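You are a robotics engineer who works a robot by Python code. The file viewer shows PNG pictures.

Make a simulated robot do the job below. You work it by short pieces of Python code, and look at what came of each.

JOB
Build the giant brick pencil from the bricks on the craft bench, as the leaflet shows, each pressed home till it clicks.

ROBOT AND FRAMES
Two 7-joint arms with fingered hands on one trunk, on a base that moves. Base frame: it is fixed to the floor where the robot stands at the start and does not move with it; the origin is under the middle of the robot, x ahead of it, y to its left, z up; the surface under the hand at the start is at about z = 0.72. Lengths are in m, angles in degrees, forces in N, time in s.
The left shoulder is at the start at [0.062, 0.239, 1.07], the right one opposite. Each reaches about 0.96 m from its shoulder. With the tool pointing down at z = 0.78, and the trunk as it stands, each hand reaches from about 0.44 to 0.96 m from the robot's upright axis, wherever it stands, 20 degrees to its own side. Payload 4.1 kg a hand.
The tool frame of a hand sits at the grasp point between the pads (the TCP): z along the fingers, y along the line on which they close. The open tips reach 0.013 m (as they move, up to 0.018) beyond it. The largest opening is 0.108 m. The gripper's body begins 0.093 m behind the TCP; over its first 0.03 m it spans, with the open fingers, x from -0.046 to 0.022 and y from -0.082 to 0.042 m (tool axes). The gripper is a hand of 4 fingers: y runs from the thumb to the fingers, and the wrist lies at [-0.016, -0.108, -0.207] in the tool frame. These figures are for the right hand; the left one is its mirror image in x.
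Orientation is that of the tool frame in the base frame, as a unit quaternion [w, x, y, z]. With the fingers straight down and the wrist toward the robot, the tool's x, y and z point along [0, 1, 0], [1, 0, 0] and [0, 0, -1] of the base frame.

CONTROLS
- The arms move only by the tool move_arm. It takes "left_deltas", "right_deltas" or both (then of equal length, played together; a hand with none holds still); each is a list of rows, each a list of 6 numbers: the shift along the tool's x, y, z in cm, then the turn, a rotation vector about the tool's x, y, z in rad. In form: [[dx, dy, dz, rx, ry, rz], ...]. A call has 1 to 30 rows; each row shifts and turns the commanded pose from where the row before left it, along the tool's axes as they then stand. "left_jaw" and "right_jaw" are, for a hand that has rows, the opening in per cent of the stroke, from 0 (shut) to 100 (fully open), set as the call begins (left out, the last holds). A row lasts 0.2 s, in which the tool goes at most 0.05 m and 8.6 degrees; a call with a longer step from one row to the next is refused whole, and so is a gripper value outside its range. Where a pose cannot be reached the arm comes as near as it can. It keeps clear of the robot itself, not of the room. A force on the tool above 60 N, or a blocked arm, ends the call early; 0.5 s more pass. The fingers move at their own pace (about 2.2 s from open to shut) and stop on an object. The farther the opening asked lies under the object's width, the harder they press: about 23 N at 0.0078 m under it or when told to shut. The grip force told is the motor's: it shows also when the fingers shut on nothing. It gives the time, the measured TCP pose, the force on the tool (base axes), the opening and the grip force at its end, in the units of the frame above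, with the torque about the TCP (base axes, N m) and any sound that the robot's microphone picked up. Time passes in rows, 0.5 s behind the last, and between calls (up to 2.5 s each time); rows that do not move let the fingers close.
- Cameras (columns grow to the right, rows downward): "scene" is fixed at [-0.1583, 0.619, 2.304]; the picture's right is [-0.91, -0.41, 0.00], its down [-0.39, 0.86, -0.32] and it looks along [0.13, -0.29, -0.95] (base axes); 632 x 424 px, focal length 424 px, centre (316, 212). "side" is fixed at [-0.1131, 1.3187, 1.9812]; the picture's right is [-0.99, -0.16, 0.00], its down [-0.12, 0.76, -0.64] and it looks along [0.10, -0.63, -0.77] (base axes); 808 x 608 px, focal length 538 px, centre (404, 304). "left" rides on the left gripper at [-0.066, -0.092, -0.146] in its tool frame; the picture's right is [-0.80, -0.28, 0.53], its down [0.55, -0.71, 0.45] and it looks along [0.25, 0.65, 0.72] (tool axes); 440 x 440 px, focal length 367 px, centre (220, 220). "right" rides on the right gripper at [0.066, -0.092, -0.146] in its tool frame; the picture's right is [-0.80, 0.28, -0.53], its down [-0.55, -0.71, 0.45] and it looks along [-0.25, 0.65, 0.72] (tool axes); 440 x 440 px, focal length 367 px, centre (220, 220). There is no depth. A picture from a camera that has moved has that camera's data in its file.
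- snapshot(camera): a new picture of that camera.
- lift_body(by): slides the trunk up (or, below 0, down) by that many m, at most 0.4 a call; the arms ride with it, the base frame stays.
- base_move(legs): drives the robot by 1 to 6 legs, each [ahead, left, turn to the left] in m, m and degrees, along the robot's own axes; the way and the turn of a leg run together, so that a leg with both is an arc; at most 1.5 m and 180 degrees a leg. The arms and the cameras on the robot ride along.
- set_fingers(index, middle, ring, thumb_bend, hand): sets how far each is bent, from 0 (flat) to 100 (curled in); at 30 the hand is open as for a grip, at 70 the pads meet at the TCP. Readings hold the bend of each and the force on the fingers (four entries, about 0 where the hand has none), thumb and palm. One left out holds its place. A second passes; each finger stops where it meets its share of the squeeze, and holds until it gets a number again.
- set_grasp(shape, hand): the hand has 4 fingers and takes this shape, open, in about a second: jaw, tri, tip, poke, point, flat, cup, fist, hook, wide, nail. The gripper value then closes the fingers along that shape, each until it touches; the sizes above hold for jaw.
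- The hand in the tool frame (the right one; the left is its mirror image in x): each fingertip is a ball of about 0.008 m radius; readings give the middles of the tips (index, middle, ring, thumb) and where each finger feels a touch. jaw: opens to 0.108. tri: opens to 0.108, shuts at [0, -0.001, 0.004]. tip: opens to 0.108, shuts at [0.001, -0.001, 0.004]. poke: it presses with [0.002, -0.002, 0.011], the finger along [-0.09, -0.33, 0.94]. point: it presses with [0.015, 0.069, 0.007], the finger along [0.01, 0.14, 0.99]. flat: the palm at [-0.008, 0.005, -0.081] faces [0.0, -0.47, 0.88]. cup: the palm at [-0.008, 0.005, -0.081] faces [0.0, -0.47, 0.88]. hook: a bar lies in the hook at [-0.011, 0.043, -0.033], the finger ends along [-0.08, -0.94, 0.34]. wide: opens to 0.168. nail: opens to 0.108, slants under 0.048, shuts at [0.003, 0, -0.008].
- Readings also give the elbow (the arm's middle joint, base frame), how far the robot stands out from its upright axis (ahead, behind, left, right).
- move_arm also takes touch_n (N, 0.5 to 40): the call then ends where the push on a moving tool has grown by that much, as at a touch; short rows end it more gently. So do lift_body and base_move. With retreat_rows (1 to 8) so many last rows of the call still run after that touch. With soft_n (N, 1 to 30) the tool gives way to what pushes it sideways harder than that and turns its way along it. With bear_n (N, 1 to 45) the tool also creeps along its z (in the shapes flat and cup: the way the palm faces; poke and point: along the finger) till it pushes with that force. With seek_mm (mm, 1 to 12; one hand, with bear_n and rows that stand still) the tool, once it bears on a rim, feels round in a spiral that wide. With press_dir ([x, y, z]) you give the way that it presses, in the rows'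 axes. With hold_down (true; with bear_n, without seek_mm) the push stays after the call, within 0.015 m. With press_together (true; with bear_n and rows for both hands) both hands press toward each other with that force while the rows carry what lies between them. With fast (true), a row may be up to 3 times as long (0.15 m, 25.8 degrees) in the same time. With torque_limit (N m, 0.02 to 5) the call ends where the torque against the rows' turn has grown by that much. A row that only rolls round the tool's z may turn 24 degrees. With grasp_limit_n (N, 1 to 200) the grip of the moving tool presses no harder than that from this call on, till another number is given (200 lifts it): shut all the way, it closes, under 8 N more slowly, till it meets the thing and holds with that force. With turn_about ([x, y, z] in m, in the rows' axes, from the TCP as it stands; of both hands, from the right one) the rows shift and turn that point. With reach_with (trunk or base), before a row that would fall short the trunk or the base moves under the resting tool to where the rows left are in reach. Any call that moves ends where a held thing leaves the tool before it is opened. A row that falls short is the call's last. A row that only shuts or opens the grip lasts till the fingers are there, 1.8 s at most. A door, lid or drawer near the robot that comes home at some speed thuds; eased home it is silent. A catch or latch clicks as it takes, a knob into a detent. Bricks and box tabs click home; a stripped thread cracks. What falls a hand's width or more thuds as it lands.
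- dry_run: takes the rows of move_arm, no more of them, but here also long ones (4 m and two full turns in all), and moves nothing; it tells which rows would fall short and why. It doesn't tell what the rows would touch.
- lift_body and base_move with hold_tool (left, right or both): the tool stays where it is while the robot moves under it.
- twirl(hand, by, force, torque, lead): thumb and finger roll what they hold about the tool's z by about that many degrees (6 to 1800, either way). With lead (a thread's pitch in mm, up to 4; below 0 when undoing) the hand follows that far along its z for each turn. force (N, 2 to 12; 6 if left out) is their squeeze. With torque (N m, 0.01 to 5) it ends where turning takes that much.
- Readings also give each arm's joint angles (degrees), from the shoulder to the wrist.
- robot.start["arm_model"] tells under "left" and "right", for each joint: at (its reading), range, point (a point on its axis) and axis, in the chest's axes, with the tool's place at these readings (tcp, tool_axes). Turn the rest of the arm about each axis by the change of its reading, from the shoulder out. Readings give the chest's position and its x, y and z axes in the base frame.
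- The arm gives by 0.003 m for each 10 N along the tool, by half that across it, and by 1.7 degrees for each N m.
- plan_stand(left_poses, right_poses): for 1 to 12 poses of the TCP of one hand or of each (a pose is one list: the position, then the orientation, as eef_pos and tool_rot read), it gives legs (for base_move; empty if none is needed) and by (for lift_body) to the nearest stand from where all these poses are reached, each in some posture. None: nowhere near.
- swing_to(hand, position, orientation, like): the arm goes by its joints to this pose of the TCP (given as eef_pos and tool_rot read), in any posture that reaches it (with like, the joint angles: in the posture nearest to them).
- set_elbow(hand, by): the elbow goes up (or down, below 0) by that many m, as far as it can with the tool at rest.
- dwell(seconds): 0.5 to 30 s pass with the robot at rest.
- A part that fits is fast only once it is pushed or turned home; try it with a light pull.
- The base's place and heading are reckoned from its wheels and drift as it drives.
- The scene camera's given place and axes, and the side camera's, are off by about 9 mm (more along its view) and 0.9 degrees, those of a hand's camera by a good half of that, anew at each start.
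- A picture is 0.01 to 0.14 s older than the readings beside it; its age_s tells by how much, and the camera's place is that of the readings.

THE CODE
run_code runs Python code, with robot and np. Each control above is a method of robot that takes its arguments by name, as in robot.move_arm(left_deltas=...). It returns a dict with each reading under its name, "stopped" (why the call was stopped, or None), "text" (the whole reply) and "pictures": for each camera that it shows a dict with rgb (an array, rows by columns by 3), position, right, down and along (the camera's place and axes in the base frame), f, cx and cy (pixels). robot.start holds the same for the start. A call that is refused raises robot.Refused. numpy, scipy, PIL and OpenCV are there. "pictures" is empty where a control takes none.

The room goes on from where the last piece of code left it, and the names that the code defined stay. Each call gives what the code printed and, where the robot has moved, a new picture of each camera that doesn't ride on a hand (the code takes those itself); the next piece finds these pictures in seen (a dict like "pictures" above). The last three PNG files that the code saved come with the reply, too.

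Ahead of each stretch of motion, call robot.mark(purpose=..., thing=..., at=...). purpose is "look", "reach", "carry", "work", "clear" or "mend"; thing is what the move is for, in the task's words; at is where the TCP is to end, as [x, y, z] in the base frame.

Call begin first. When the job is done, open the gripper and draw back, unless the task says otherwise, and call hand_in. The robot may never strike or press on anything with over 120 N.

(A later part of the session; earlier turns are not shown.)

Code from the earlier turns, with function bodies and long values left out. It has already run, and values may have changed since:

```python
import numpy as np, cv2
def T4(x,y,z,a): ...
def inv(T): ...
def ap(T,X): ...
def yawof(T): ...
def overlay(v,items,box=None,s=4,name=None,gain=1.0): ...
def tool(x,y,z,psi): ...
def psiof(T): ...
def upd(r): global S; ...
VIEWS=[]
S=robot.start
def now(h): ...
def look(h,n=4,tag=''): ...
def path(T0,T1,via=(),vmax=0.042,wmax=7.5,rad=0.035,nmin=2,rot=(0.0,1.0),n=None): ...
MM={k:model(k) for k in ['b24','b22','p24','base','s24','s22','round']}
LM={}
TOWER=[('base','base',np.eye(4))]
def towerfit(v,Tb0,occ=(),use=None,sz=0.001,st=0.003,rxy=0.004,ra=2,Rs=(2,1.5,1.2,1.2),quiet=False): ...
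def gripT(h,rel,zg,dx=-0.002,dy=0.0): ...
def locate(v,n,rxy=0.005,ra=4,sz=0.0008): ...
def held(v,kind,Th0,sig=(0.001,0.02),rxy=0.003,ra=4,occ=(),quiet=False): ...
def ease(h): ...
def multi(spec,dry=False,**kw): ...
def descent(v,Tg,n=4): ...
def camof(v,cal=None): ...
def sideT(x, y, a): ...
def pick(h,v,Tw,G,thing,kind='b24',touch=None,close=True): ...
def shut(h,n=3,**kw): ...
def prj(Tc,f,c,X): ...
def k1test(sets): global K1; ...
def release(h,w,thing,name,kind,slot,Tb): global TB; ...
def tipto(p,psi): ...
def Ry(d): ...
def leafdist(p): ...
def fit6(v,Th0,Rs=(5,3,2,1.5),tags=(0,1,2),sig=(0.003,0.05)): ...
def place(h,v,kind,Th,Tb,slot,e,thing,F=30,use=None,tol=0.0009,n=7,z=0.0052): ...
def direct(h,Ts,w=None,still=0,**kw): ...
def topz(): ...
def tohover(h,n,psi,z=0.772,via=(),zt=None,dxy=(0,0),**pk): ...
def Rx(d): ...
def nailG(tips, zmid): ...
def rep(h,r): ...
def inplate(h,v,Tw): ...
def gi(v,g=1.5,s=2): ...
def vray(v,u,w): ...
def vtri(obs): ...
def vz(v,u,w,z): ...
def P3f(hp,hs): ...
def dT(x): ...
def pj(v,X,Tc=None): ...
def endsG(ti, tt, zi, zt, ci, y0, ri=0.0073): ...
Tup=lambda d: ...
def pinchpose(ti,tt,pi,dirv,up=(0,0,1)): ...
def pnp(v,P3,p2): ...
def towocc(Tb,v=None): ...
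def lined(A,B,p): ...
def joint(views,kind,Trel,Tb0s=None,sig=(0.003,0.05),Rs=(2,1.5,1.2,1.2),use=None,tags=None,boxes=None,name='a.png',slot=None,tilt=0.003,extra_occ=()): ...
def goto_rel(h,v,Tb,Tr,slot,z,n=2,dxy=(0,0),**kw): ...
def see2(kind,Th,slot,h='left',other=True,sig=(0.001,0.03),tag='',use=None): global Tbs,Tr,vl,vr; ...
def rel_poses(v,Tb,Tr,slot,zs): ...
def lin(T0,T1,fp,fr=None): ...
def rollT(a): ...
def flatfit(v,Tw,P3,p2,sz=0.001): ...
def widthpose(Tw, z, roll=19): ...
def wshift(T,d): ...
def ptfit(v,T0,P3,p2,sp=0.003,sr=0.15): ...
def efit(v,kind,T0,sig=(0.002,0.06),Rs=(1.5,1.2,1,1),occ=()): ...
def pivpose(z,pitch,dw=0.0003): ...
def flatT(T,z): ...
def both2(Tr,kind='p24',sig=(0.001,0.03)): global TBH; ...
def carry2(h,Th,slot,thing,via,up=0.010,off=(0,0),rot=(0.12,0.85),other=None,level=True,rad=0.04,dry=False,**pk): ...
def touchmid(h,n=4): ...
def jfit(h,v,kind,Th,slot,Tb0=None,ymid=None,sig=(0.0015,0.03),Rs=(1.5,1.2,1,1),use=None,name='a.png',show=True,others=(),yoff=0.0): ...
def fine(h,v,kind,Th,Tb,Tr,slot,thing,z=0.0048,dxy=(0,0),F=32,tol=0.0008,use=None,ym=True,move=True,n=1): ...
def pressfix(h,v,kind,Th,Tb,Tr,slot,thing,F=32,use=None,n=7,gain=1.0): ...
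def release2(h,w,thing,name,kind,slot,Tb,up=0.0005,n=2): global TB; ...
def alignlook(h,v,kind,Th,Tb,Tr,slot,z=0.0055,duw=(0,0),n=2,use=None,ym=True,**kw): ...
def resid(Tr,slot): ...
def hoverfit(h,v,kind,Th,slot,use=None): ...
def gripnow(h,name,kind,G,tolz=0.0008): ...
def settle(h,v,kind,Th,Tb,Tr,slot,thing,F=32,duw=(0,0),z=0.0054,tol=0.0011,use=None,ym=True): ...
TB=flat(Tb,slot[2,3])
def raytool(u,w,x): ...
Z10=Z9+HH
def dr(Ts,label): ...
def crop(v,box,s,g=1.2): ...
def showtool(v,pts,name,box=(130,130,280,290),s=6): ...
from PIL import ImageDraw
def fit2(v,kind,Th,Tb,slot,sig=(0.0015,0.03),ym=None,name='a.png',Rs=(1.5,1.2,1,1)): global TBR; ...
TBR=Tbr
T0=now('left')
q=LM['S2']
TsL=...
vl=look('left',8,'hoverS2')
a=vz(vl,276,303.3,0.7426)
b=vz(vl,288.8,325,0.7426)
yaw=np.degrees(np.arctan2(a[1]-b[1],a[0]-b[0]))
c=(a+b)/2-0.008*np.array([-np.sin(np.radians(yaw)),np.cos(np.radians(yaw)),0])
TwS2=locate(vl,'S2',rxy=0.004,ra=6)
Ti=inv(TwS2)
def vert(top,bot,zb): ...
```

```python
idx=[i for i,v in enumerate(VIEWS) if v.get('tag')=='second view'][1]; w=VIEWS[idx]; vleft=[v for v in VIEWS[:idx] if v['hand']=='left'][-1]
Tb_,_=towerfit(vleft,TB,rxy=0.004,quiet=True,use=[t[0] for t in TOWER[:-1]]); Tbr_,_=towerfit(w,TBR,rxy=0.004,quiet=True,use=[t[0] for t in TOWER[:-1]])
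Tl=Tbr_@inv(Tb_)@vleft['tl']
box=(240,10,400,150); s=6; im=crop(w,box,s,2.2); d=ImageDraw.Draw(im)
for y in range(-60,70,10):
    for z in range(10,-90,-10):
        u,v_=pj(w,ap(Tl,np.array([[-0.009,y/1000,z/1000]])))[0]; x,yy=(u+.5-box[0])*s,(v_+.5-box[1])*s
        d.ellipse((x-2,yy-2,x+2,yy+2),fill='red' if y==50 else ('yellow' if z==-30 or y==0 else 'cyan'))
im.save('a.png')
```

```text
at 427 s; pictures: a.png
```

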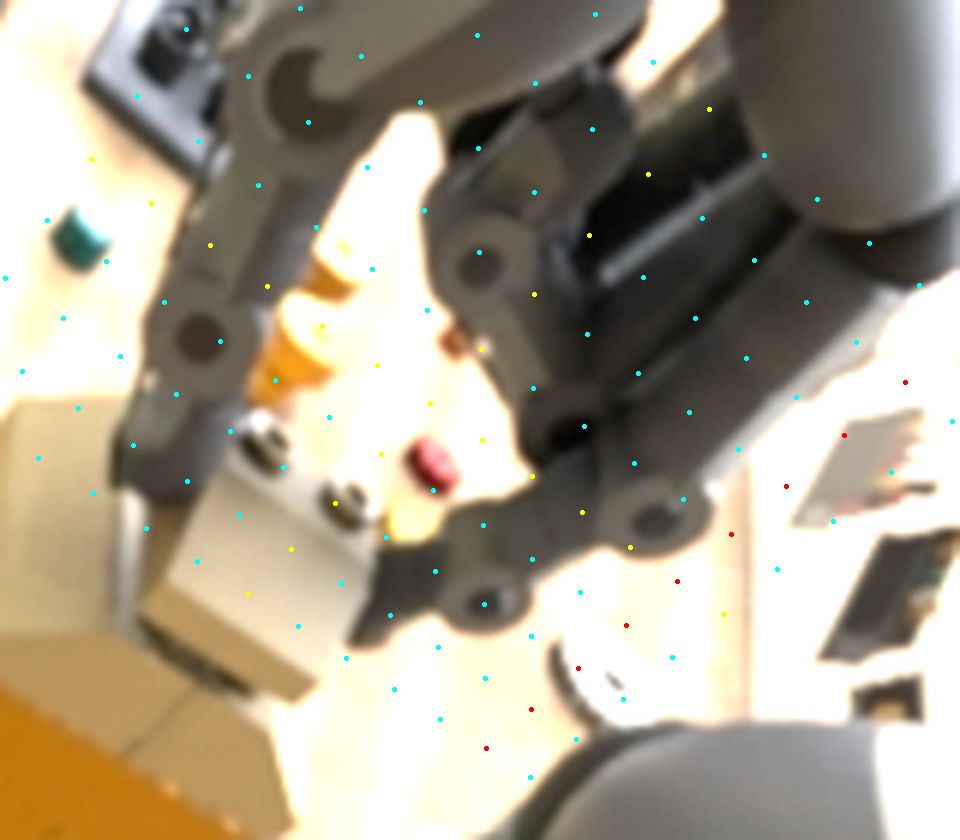

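```python
GS=gripT('left',0,0.0190,dx=0.0025,dy=0.0008)
Tg=TwS2@T4(0,0,0,2)@inv(GS); T1=T4(0,0,0.022,0)@Tg
T0=vl['tl']; TsL=path(T0,T1,via=[[T1[0,3],T1[1,3],0.788]],rad=0.012,n=5); print([np.round(T[:3,3],4).tolist() for T in TsL])
r=multi({'left':(TsL,0.035)}); rep('left',r)
LM['S2']=np.array([TwS2[0,3],TwS2[1,3],0,yawof(TwS2)])
vl=look('left',8,'nearS2'); TwS2=locate(vl,'S2',rxy=0.008); print(ap(inv(TwS2)@vl['tl'],np.array(S['left_fingertips']))[[0,3]]*1000)
overlay(vl,[(camof(vl),TwS2,MM['s22'])],box=(100,100,400,400),s=3,name='a.png',gain=1.1)
```

```text
[[0.6026, 1.1044, 0.7993], [0.5987, 1.1021, 0.7969], [0.5895, 1.0967, 0.7904], [0.5844, 1.0936, 0.7775], [0.5844, 1.0936, 0.765], [0.5844, 1.0936, 0.7598]]
left rows 5 t 428.7 pos [0.5818 1.0923 0.7622] err mm [-2.6 -1.3  2.4] psi -25.15 tilt [0.11 0.26] F [-0.2, -0.5, -0.1] w 0.0363 q [ 58.  96. -89.  69. 152. -44. -69.]
stop None heard None
t 428.7 None F [-0.2, -0.5, -0.1] w 0.0363 grip 0.0 
 tips [[-0.0007, 0.025, 0.0034], [0.0092, -0.0034, -0.0494], [0.027, -0.0077, -0.0593], [0.0021, -0.0263, 0.0032]] 
 ff [0.0, 0.0, 0.0, 0.1, 0.0, 0.1] touch None heard None pos [0.5811, 1.0917, 0.7605]
held: in tool mm [-0.79  4.02 43.13] | world [0.5852 1.0901 0.7191] yaw -27.22 tilt [-0.01 -0.  ] 103 0.189 0.91
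[[ 20.97792606   0.65180489  39.72346218]
 [-30.38963699   1.59758362  39.94475012]]
at 429 s; pictures: scene, side, a.png
```

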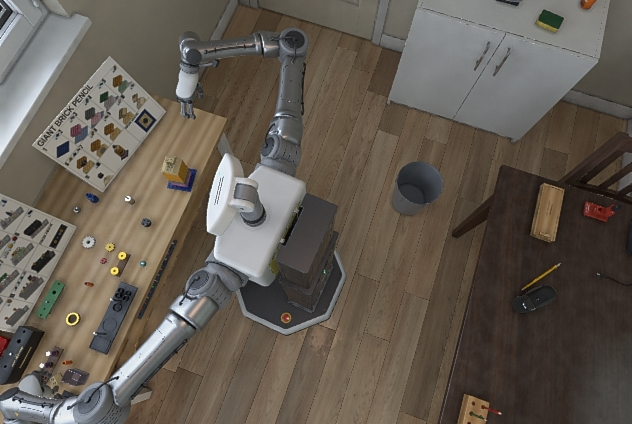

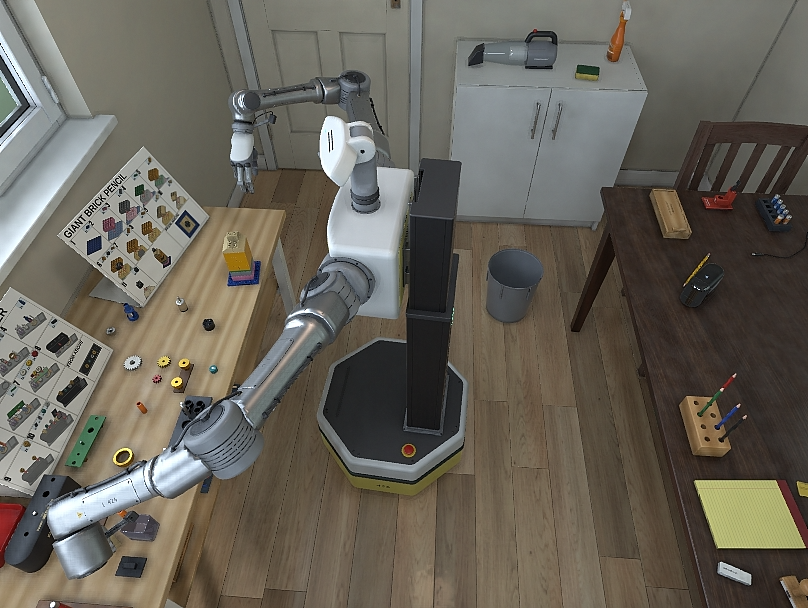

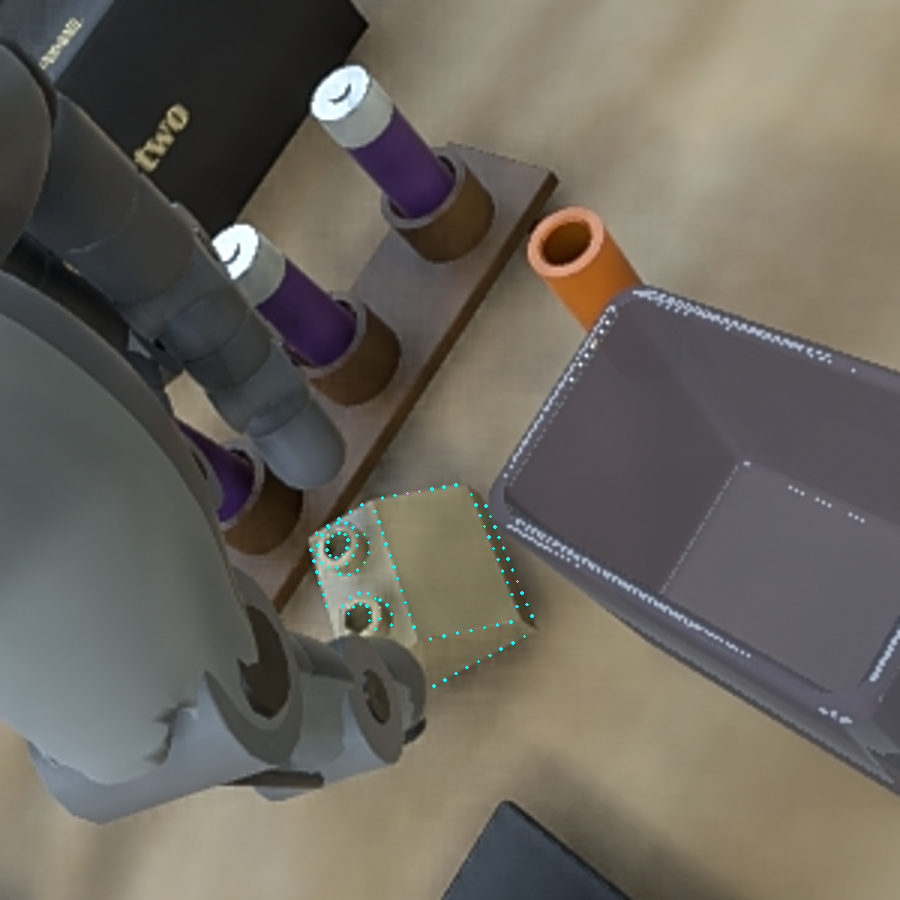

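```python
GS=gripT('left',0,0.0195,dx=0.0028,dy=0.0014); Tg=TwS2@T4(0,0,0,2)@inv(GS)
TsL=descent(vl,Tg,n=4); print([np.round(T[:3,3],4).tolist() for T in TsL])
r=multi({'left':(TsL,None)},touch_n=3); rep('left',r)
vl=look('left',6,'aroundS2'); TwS2b=locate(vl,'S2',rxy=0.006); print(ap(inv(TwS2b)@vl['tl'],np.array(S['left_fingertips']))[[0,3]]*1000)
overlay(vl,[(camof(vl),TwS2b,MM['s22'])],box=(100,100,400,400),s=3,name='a.png',gain=1.1)
```

```text
[[0.5818, 1.0923, 0.7622], [0.5832, 1.0927, 0.759], [0.585, 1.0931, 0.7507], [0.5851, 1.0932, 0.7421], [0.5851, 1.0932, 0.7386]]
left rows 4 t 430.5 pos [0.5829 1.0923 0.7403] err mm [-2.3 -0.9  1.8] psi -25.15 tilt [-0.03 -0.31] F [-1.8, 0.1, 0.9] w 0.0363 q [ 53.  94. -84.  67. 152. -44. -70.]
stop stopped in row 4 (left hand): the force on the tool changed by as much as was asked; the commanded pose now lies on the row's line, as far along as the tool got heard None
t 430.5 stopped in row 4 (left hand): the force on the tool changed by as much as was asked; the commanded pose now lies on the row's line, as far along as the tool got F [-1.8, 0.1, 0.9] w 0.0363 grip 0.1 
 tips [[-0.0007, 0.025, 0.0034], [0.0095, -0.0042, -0.0501], [0.027, -0.0077, -0.0593], [0.0021, -0.0263, 0.0032]] 
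 ff [0.0, 1.8, 1.1, 0.1, 0.1, 0.0] touch [None, [0.0146, 0.0376, -0.0341], [0.0296, 0.0331, -0.034], None] heard None pos [0.5838, 1.0926, 0.7405]
held: in tool mm [-1.51 -0.4  21.74] | world [0.5819 1.091  0.7186] yaw -27.48 tilt [-0.01 -0.01] 90 0.243 0.91
[[ 25.31290311   1.93293817  18.38665898]
 [-26.05883123   2.6445216   18.47917516]]
at 430 s; pictures: scene, side, a.png
```

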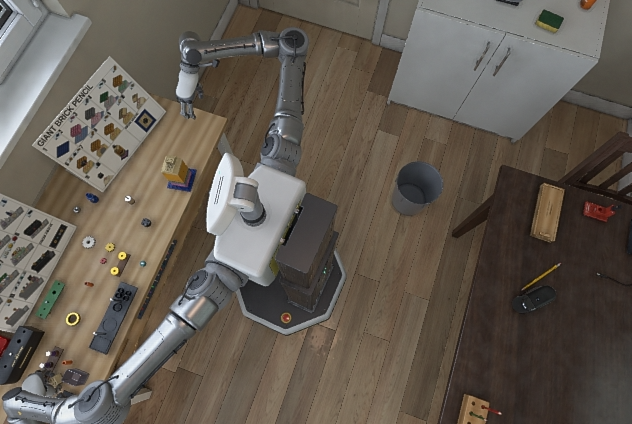

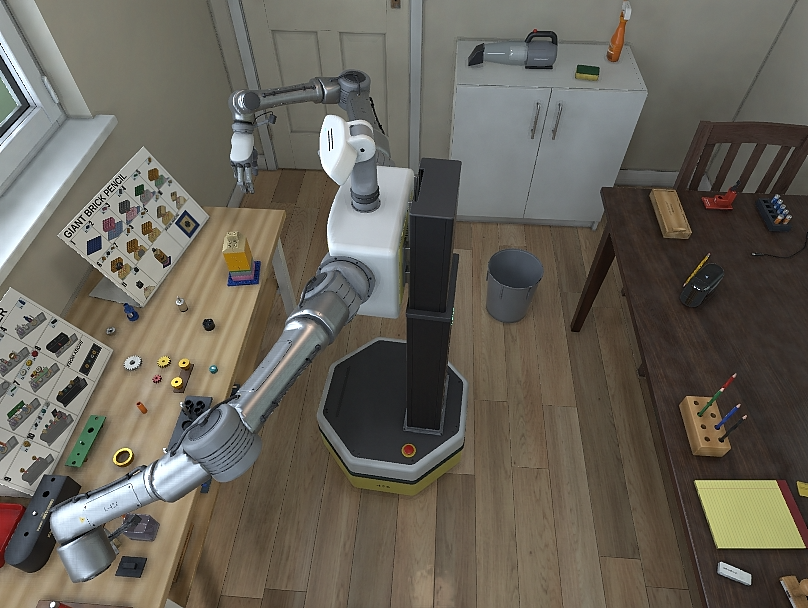

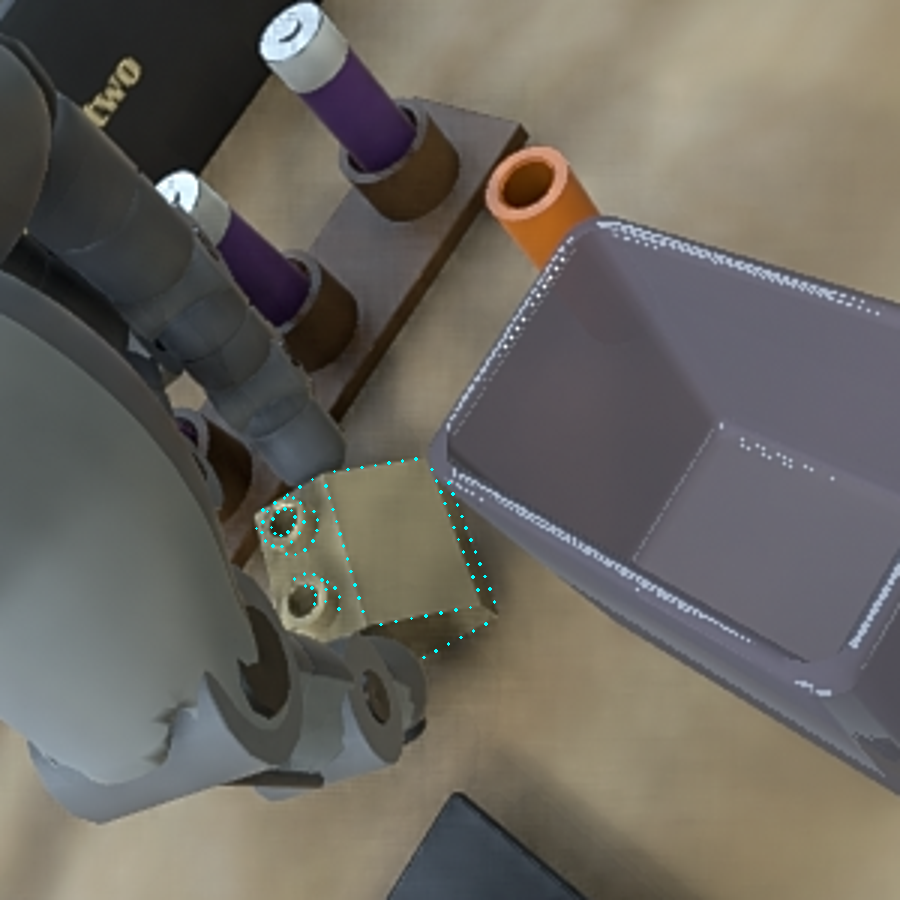

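```python
r=upd(robot.move_arm(left_deltas=[[0,-0.3,0.05,0,0,0],[0,-0.2,0.22,0,0,0]],touch_n=3)); rep('left',r)
vl=look('left',6,'aroundS2'); LM['S2']=np.array([TwS2b[0,3],TwS2b[1,3],0,yawof(TwS2b)]); TwS2b=locate(vl,'S2',rxy=0.006); tp=ap(inv(TwS2b)@vl['tl'],np.array(S['left_fingertips']))[[0,3]]*1000; print(tp)
overlay(vl,[(camof(vl),TwS2b,MM['s22'])],box=(100,100,400,400),s=3,name='a.png',gain=1.1)
```

```text
t 431.4 None F [-0.3, 0.4, 0.2] w 0.0369 grip 0.0 
 tips [[-0.0007, 0.025, 0.0034], [0.01, -0.0039, -0.0507], [0.027, -0.0077, -0.0593], [0.0021, -0.0263, 0.0032]] 
 ff [0.0, 0.0, 0.0, 0.0, 0.0, 0.1] touch None heard None pos [0.5786, 1.0939, 0.7369]
held: in tool mm [-1.36  0.96 18.51] | world [0.5795 1.0933 0.7189] yaw -27.47 tilt [-0.01 -0.  ] 85 0.201 0.87
[[ 23.99452809   1.74974375  15.09875462]
 [-27.37774031   2.39881211  15.29560426]]
at 431 s; pictures: scene, side, a.png
```

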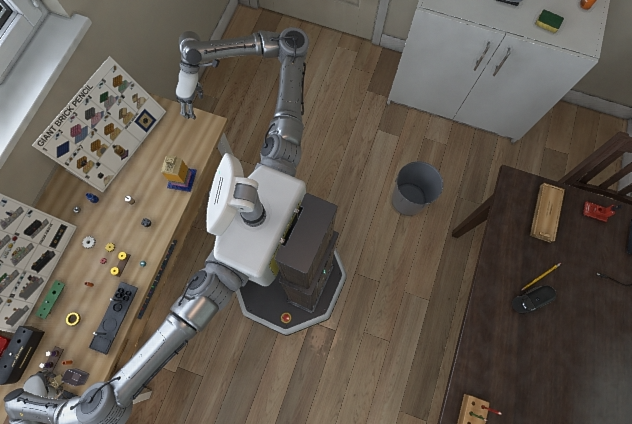

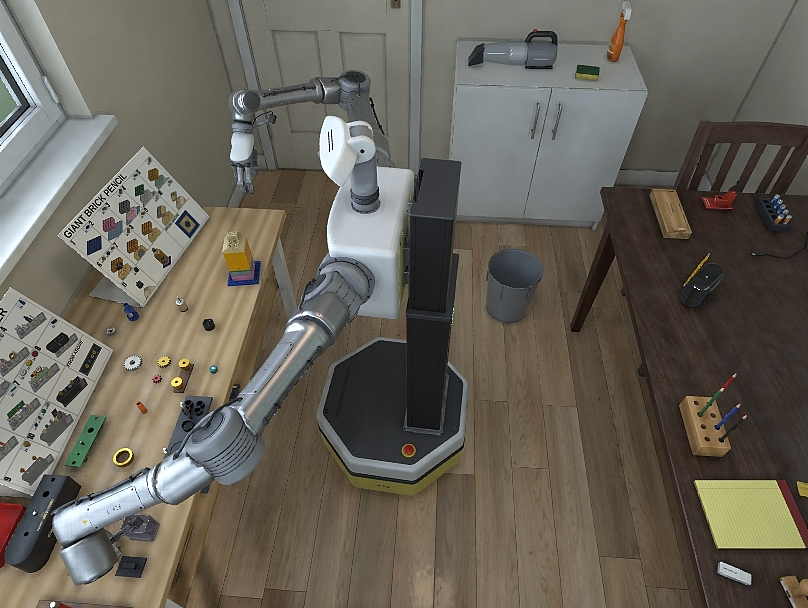

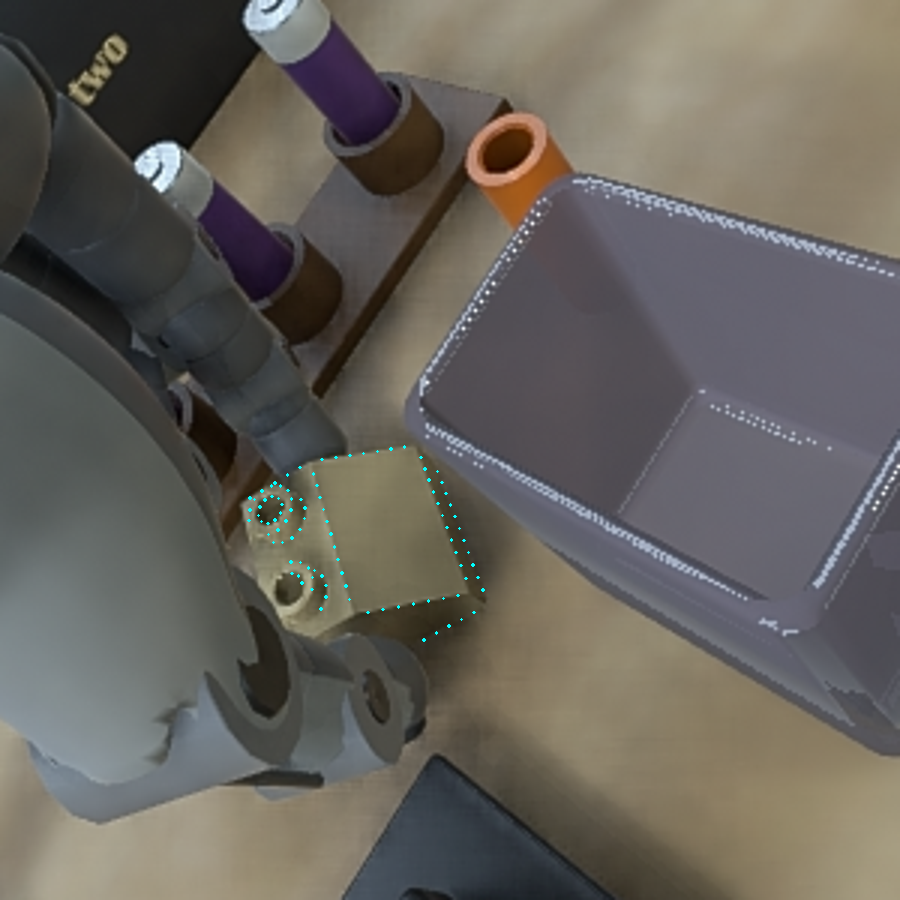

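```python
vl=shut('left',n=4); rep('left',S)
vl=look('left',6,'gripS2')
tt=[p for p in S['left_touch'] if p is not None]; ang=np.degrees(np.arctan2(tt[0][0]-tt[-1][0],tt[0][1]-tt[-1][1])); print('pinch line',ang)
ThL=held(vl,'s22',gripT('left',0,0.0187,dx=0.002-(tt[0][0]+tt[-1][0])/2)@T4(0,0,0,ang),sig=(0.0015,0.02),rxy=0.005,ra=8); inplate('left',vl,vl['tl']@ThL)
overlay(vl,[(camof(vl),vl['tl']@ThL,MM['s22'])],box=(120,140,360,380),s=4,name='a.png',gain=1.1)
```

```text
shut: t 433.3 w 0.0283 forces [20.4, 0.0, 0.0, 0.1, 20.4, 0.0] F [-0.2, 0.4, -0.2] touch [[-0.0037, 0.0148, 0.0037], None, None, [-0.0002, -0.0152, 0.0023]] None
t 433.3 None F [-0.2, 0.4, -0.2] w 0.0283 grip 23.0 
 tips [[-0.0037, 0.0188, 0.004], [0.0096, -0.0045, -0.0628], [0.0274, -0.0053, -0.0701], [0.0014, -0.0206, 0.0026]] 
 ff [20.4, 0.0, 0.0, 0.1, 20.4, 0.0] touch [[-0.0037, 0.0148, 0.0037], None, None, [-0.0002, -0.0152, 0.0023]] heard None pos [0.5787, 1.0937, 0.737]
pinch line -6.654425046006596
held: in tool mm [-2.9  -0.09 18.95] | world [0.578  1.0921 0.7185] yaw -33.03 tilt [0.03 0.7 ] 78 0.244 0.85
tips in plate [[18.9, 1.7, 14.9], [-5.6, 11.3, 81.8], [-20.8, 1.3, 16.5]]
touch in plate [[14.9, 1.2, 15.2], [-15.2, 0.5, 16.7]]
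at 433 s; pictures: scene, side, a.png
```

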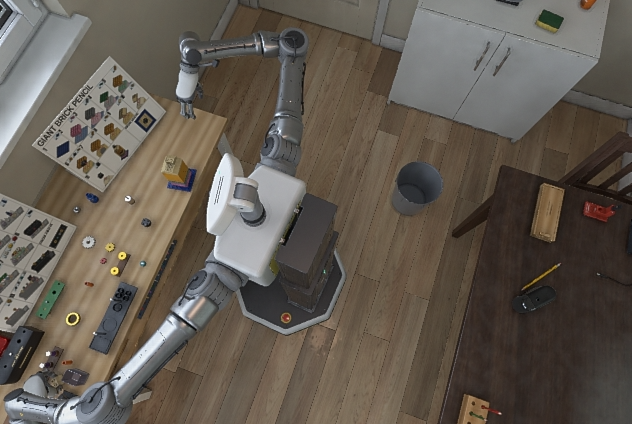

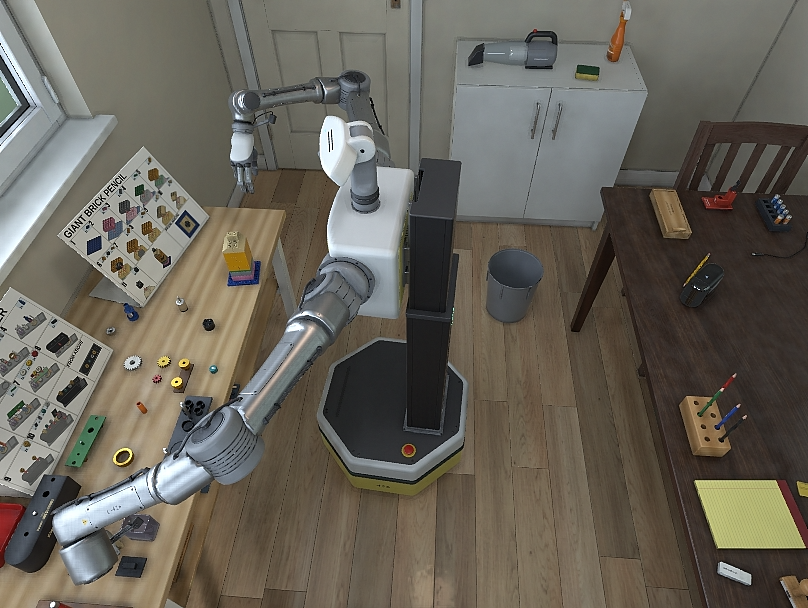

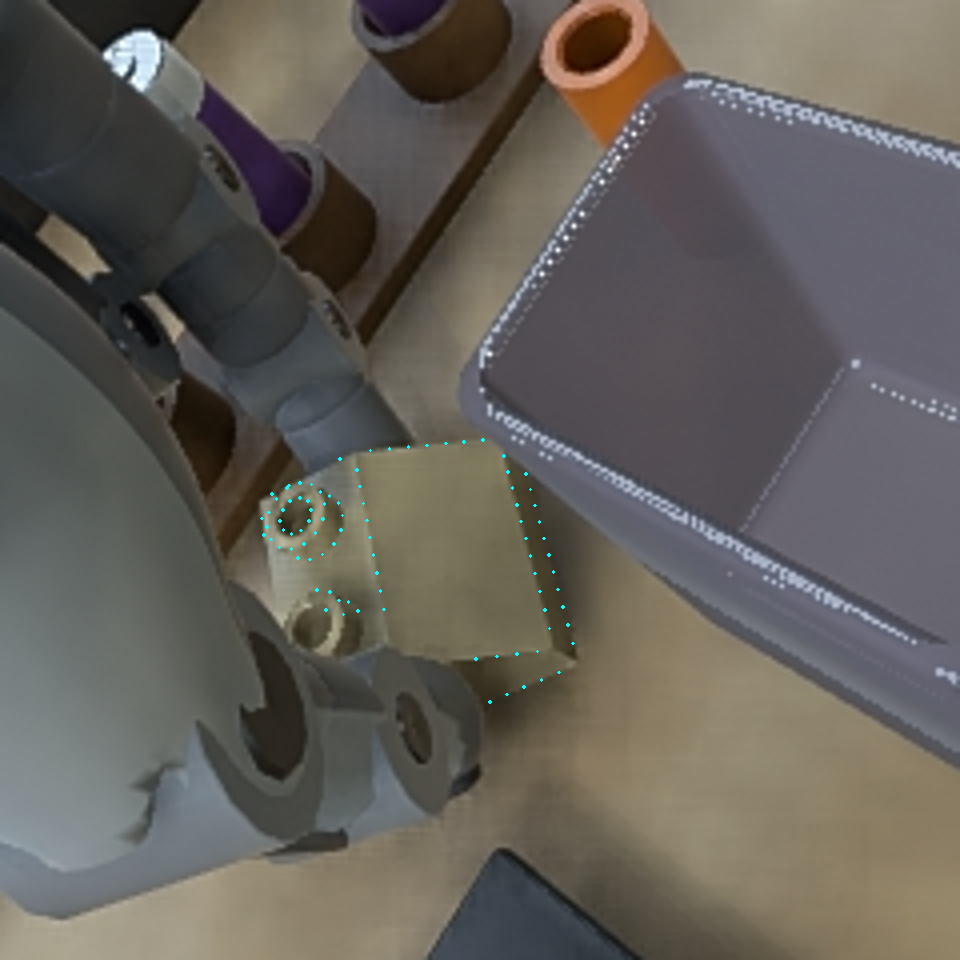

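```python
slot=T4(0,0.016,Z10,180)
Gn=gripT('left',0,0.0190,dx=0.0012)
T0=now('left'); Tm=tool(0.722,0.72,0.785,-85)
Ts1=path(T0,Tm,via=[[T0[0,3],T0[1,3]+0.001,0.817],[0.605,0.98,0.812],[0.712,0.83,0.795]],rad=0.022,vmax=0.028,rot=(0.3,1.0))
print(len(Ts1),[np.round(T[:3,3],3).tolist()+[round(psiof(T))] for T in Ts1])
Tg=TB@T4(0,0.003,0.009,0)@slot@inv(Gn)
Ts2=path(Tm,Tg,via=[[0.72,0.65,0.787],[0.70,0.54,0.80],[0.645,0.44,0.84],[0.565,0.35,0.912],[Tg[0,3],Tg[1,3],Tg[2,3]+0.016]],rad=0.03,vmax=0.03,rot=(0.0,0.8))
print(len(Ts2),psiof(Tg))
dr(Ts1[::2]+Ts2[::2]+[Ts2[-1],T4(0,0,-0.02,0)@Ts2[-1]],'whole')
```

```text
20 [[0.579, 1.095, 0.737, -25], [0.579, 1.095, 0.747, -25], [0.579, 1.095, 0.771, -25], [0.579, 1.095, 0.799, -25], [0.583, 1.078, 0.816, -25], [0.589, 1.051, 0.815, -25], [0.595, 1.024, 0.814, -25], [0.601, 0.997, 0.813, -30], [0.612, 0.971, 0.811, -35], [0.628, 0.948, 0.808, -40], [0.644, 0.926, 0.806, -45], [0.66, 0.903, 0.803, -50], [0.676, 0.881, 0.801, -54], [0.692, 0.858, 0.798, -59], [0.707, 0.835, 0.796, -64], [0.714, 0.808, 0.793, -69], [0.716, 0.781, 0.791, -74], [0.719, 0.753, 0.788, -79], [0.721, 0.73, 0.786, -83], [0.722, 0.72, 0.785, -85]]
20 -165.52072855331608
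whole : every row is in reach
at 433 s; pictures: scene, side
```

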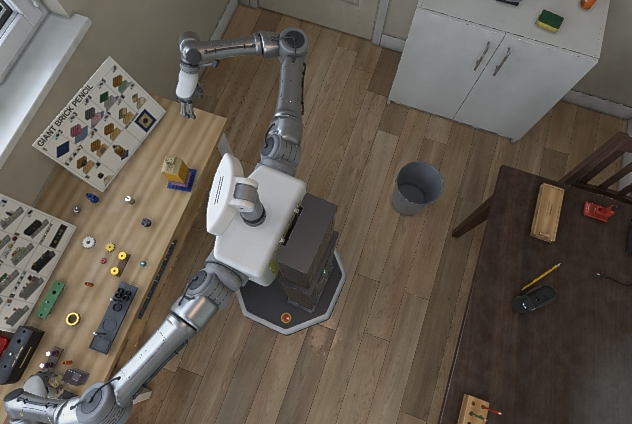

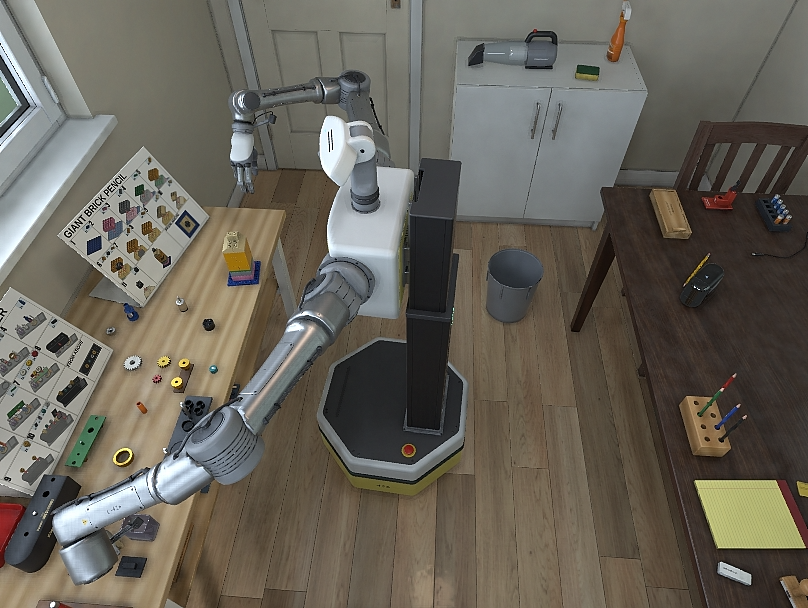

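```python
robot.mark(purpose='carry',thing='tan 2x2 slope (step 10, second)',at=[float(x) for x in (TB@slot@inv(Gn))[:3,3]])
r=multi({'left':(Ts1,None)}); rep('left',r)
vl=look('left',6,'liftS2')
tt=[p for p in S['left_touch'] if p is not None]; ang=np.degrees(np.arctan2(tt[0][0]-tt[-1][0],tt[0][1]-tt[-1][1])); print('pinch line',ang)
Th=held(vl,'s22',gripT('left',0,0.0190,dx=0.001-(tt[0][0]+tt[-1][0])/2)@T4(0,0,0,ang),sig=(0.002,0.1),rxy=0.005,ra=8); inplate('left',vl,vl['tl']@Th)
overlay(vl,[(camof(vl),vl['tl']@Th,MM['s22'])],box=(160,210,300,340),s=7,name='a.png',gain=1.2)
```

```text
left rows 19 t 438.3 pos [0.721  0.7181 0.7828] err mm [-1.  -1.9 -2.2] psi -85.07 tilt [-0.15 -0.08] F [0.3, -0.1, -1.0] w 0.0281 q [ 70.  70. -76.  84. 128. -62. -70.]
stop None heard None
t 438.3 None F [0.3, -0.1, -1.0] w 0.0281 grip 22.9 
 tips [[-0.0036, 0.0199, 0.0037], [0.0107, -0.0024, -0.0644], [0.0271, -0.0055, -0.0714], [0.0014, -0.0206, 0.0026]] 
 ff [22.5, 0.0, 0.1, 0.0, 22.5, 0.1] touch [[-0.0037, 0.0158, 0.0042], None, None, [0.0001, -0.015, 0.0023]] heard None pos [0.7202, 0.7176, 0.7827]
pinch line -7.0334164596949345
held: in tool mm [-2.87  0.81 19.22] | world [0.7181 0.717  0.7636] yaw -92.99 tilt [0.94 0.31] 68 0.271 0.87
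tips in plate [[19.1, 1.7, 15.5], [-4.7, 11.9, 83.8], [-21.7, 1.0, 16.7]]
touch in plate [[15.0, 1.0, 15.0], [-16.0, 0.5, 17.0]]
at 438 s; pictures: scene, side, a.png
```

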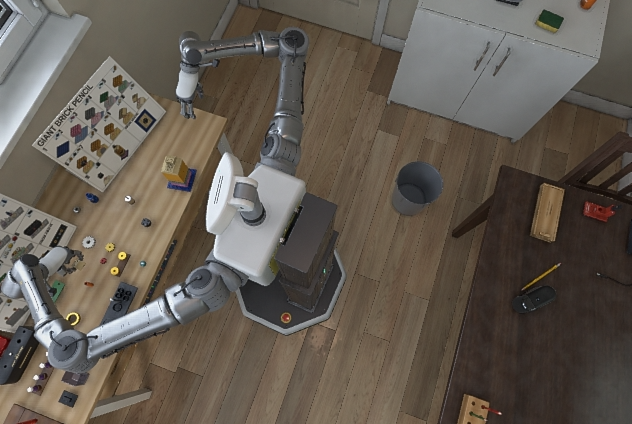

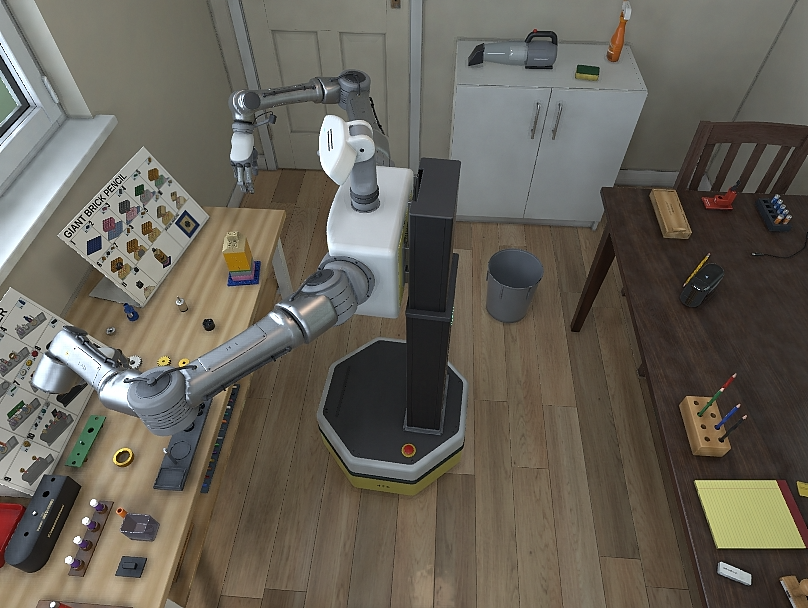

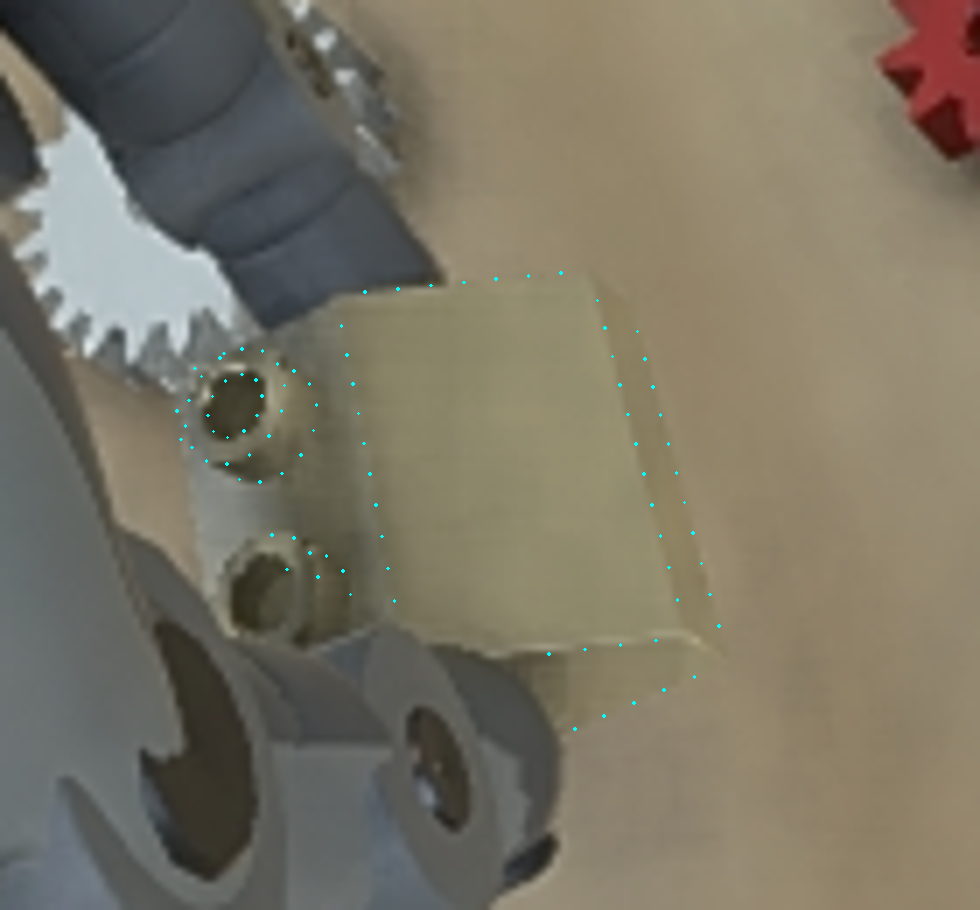

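```python
ThL=Th
via=[[0.72,0.65,0.787],[0.70,0.54,0.80],[0.645,0.44,0.84],[0.562,0.35,0.912]]
vl=carry2('left',ThL,slot,'tan 2x2 slope (step 10, second)',via,up=0.010,off=(0,0.005),rad=0.03,vmax=0.03,rot=(0.0,0.8))
ThL=held(vl,'s22',ThL,sig=(0.002,0.06),rxy=0.004,ra=10)
ThL,Tb,Tr=hoverfit('left',vl,'s22',ThL,slot); inplate('left',vl,Tb@Tr)
```

```text
[[0.721, 0.718, 0.783, -85], [0.721, 0.708, 0.783, -87], [0.72, 0.682, 0.785, -91], [0.719, 0.653, 0.787, -97], [0.715, 0.623, 0.79, -102], [0.71, 0.594, 0.794, -107], [0.705, 0.565, 0.797, -112], [0.696, 0.537, 0.803, -117], [0.684, 0.512, 0.811, -123], [0.671, 0.487, 0.821, -128], [0.657, 0.462, 0.831, -133], [0.642, 0.439, 0.843, -138], [0.626, 0.419, 0.857, -143], [0.608, 0.4, 0.872, -149], [0.591, 0.381, 0.887, -154], [0.574, 0.362, 0.902, -158], [0.564, 0.336, 0.911, -158], [0.562, 0.306, 0.912, -158], [0.563, 0.282, 0.906, -158], [0.563, 0.28, 0.897, -158]]
left rows 19 t 442.6 pos [0.5629 0.279  0.8951] err mm [ 0.3 -0.5 -1.5] psi -157.32 tilt [ 0.43 -0.42] F [-0.8, 0.1, -0.3] w 0.0287 q [ 92.  27. -71.  93. 130. -81. -75.]
stop None heard None
ff [19.6, 0.1, 0.1, 0.1, 19.6, 0.1]
held: in tool mm [-4.15 -1.55 19.7 ] | world [0.5629 0.2833 0.8753] yaw -169.58 tilt [-2.73 -3.5 ] 71 0.213 0.79
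held: in tool mm [-4.17 -1.59 19.7 ] | world [0.5629 0.2834 0.8753] yaw -169.59 tilt [-2.85 -3.67] 70 0.195 0.81
tower top [0.5684 0.2597 0.8855] dz mm -0.98 yaw 14.53 tilt [-0.04 -0.26] 971 0.278 0.81
brick vs its place: mm [-0.66 -8.25  8.91] deg [-2.73  3.49 -4.02]
in tool [-3.8 -0.8 20.8] | tower [0.5684 0.2601 0.7184] 14.57 | du,dw,dz [0.17 8.09 8.51] deg [ 2.73 -3.39 -4.47] 1082 0.243 0.84
in tool [-4.  -1.1 20.4] | tower [0.5684 0.2601 0.7183] 14.57 | du,dw,dz [0.53 8.33 9.  ] deg [ 2.89 -3.38 -4.33] 1089 0.242 0.84
t 442.6 None F [-0.8, 0.1, -0.3] w 0.0287 grip 22.7 
 tips [[-0.0071, 0.0187, 0.004], [0.0107, -0.0024, -0.0644], [0.0271, -0.0055, -0.0714], [0.0003, -0.0179, 0.001]] 
 ff [19.6, 0.1, 0.1, 0.1, 19.6, 0.1] touch [[-0.0066, 0.0151, 0.004], None, None, [0.0003, -0.0156, 0.0013]] heard None pos [0.5616, 0.2785, 0.8949]
tips in plate [[18.8, -0.0, 17.9], [-9.3, 8.5, 85.5], [-18.6, -0.9, 18.8]]
touch in plate [[15.2, -0.3, 17.6], [-16.4, -0.4, 18.7]]
at 443 s; pictures: scene, side, a.png
```

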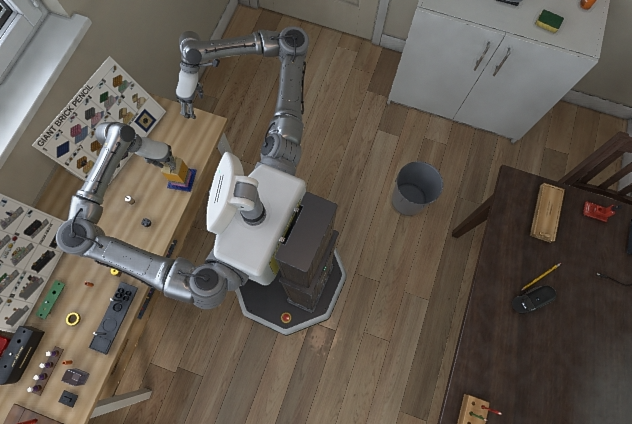

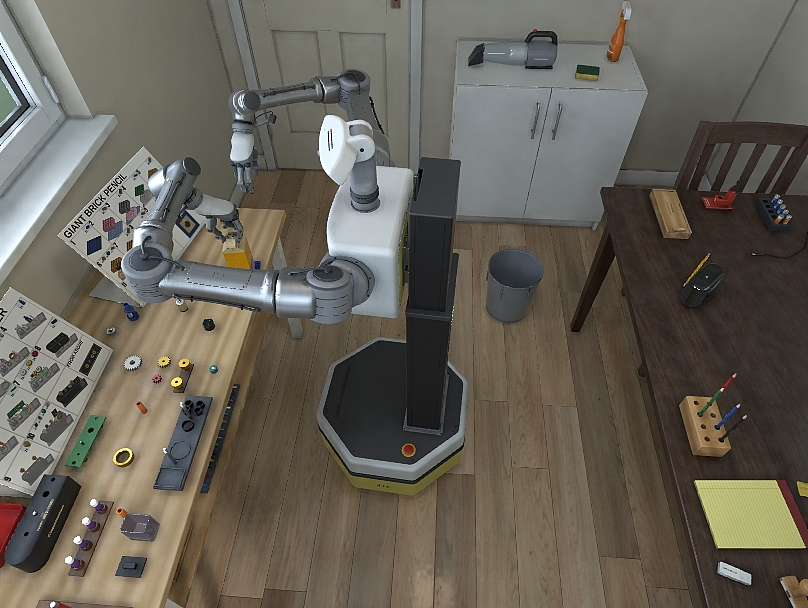

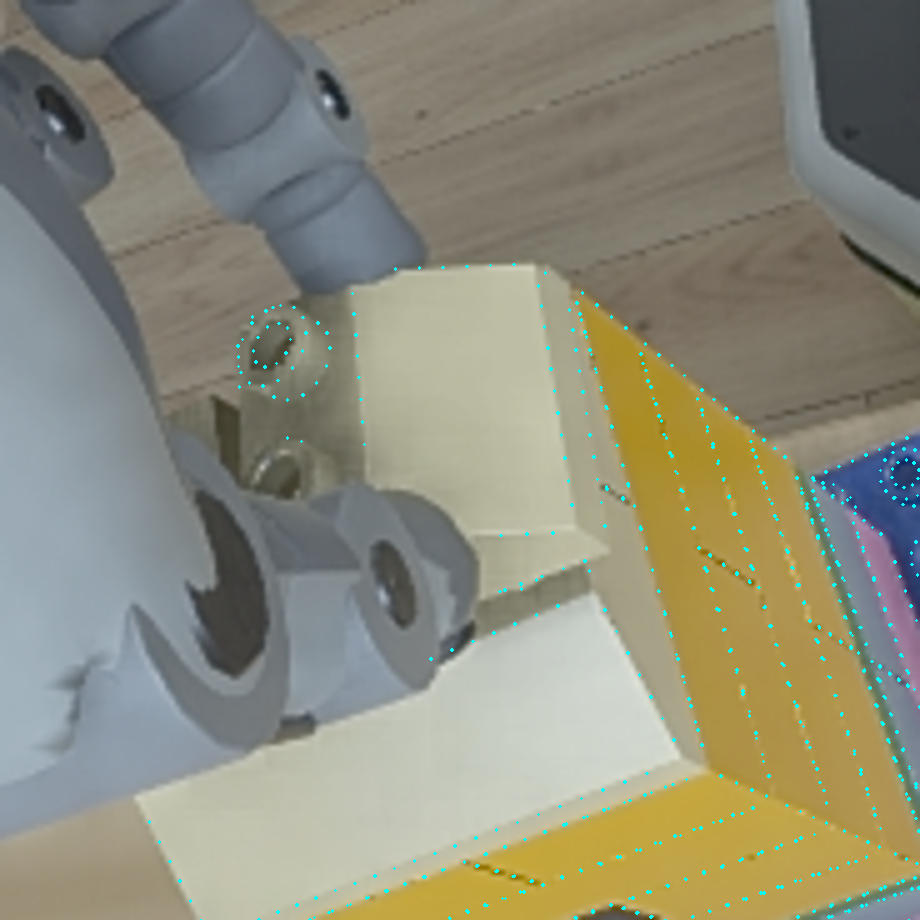

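```python
import inspect
vl=look('left',8,'hover S2')
ThL2,Tb2,Tr2=jfit('left',vl,'s22',ThL,slot,Tb0=Tb,ymid=touchmid('left'),name='a.png')
from PIL import Image
Image.fromarray(vl['rgb'].astype(np.uint8)).resize((880,880),Image.LANCZOS).save('b.png')
w=look('right',8,'second')
Image.fromarray(w['rgb'].astype(np.uint8)).resize((880,880),Image.LANCZOS).save('c.png')
rep('left',S)
print([t[0] for t in TOWER])
```

```text
in tool [-3.8 -0.8 20.8] | tower [0.5684 0.2601 0.7183] 14.57 | du,dw,dz [0.18 8.11 8.55] deg [ 2.72 -3.29 -4.54] 1075 0.241 0.85
t 442.6 None F [-0.8, 0.1, -0.3] w 0.0287 grip 22.7 
 tips [[-0.0071, 0.0187, 0.004], [0.0107, -0.0024, -0.0644], [0.0271, -0.0055, -0.0714], [0.0003, -0.0179, 0.001]] 
 ff [19.6, 0.1, 0.1, 0.1, 19.6, 0.1] touch [[-0.0066, 0.0151, 0.004], None, None, [0.0003, -0.0156, 0.0013]] heard None pos [0.5616, 0.2785, 0.8949]
['base', 'pinkA', 'pinkB', 'greyA', 'greyB', 'greenB', 'greenA', 'Y5a', 'Y5b', 'blk', 'Y22', 'Y6c', 'Y7a', 'Y7b', 'Y8a', 'Y8b', 'T1', 'T2', 'S1']
at 443 s; pictures: a.png, b.png, c.png
```

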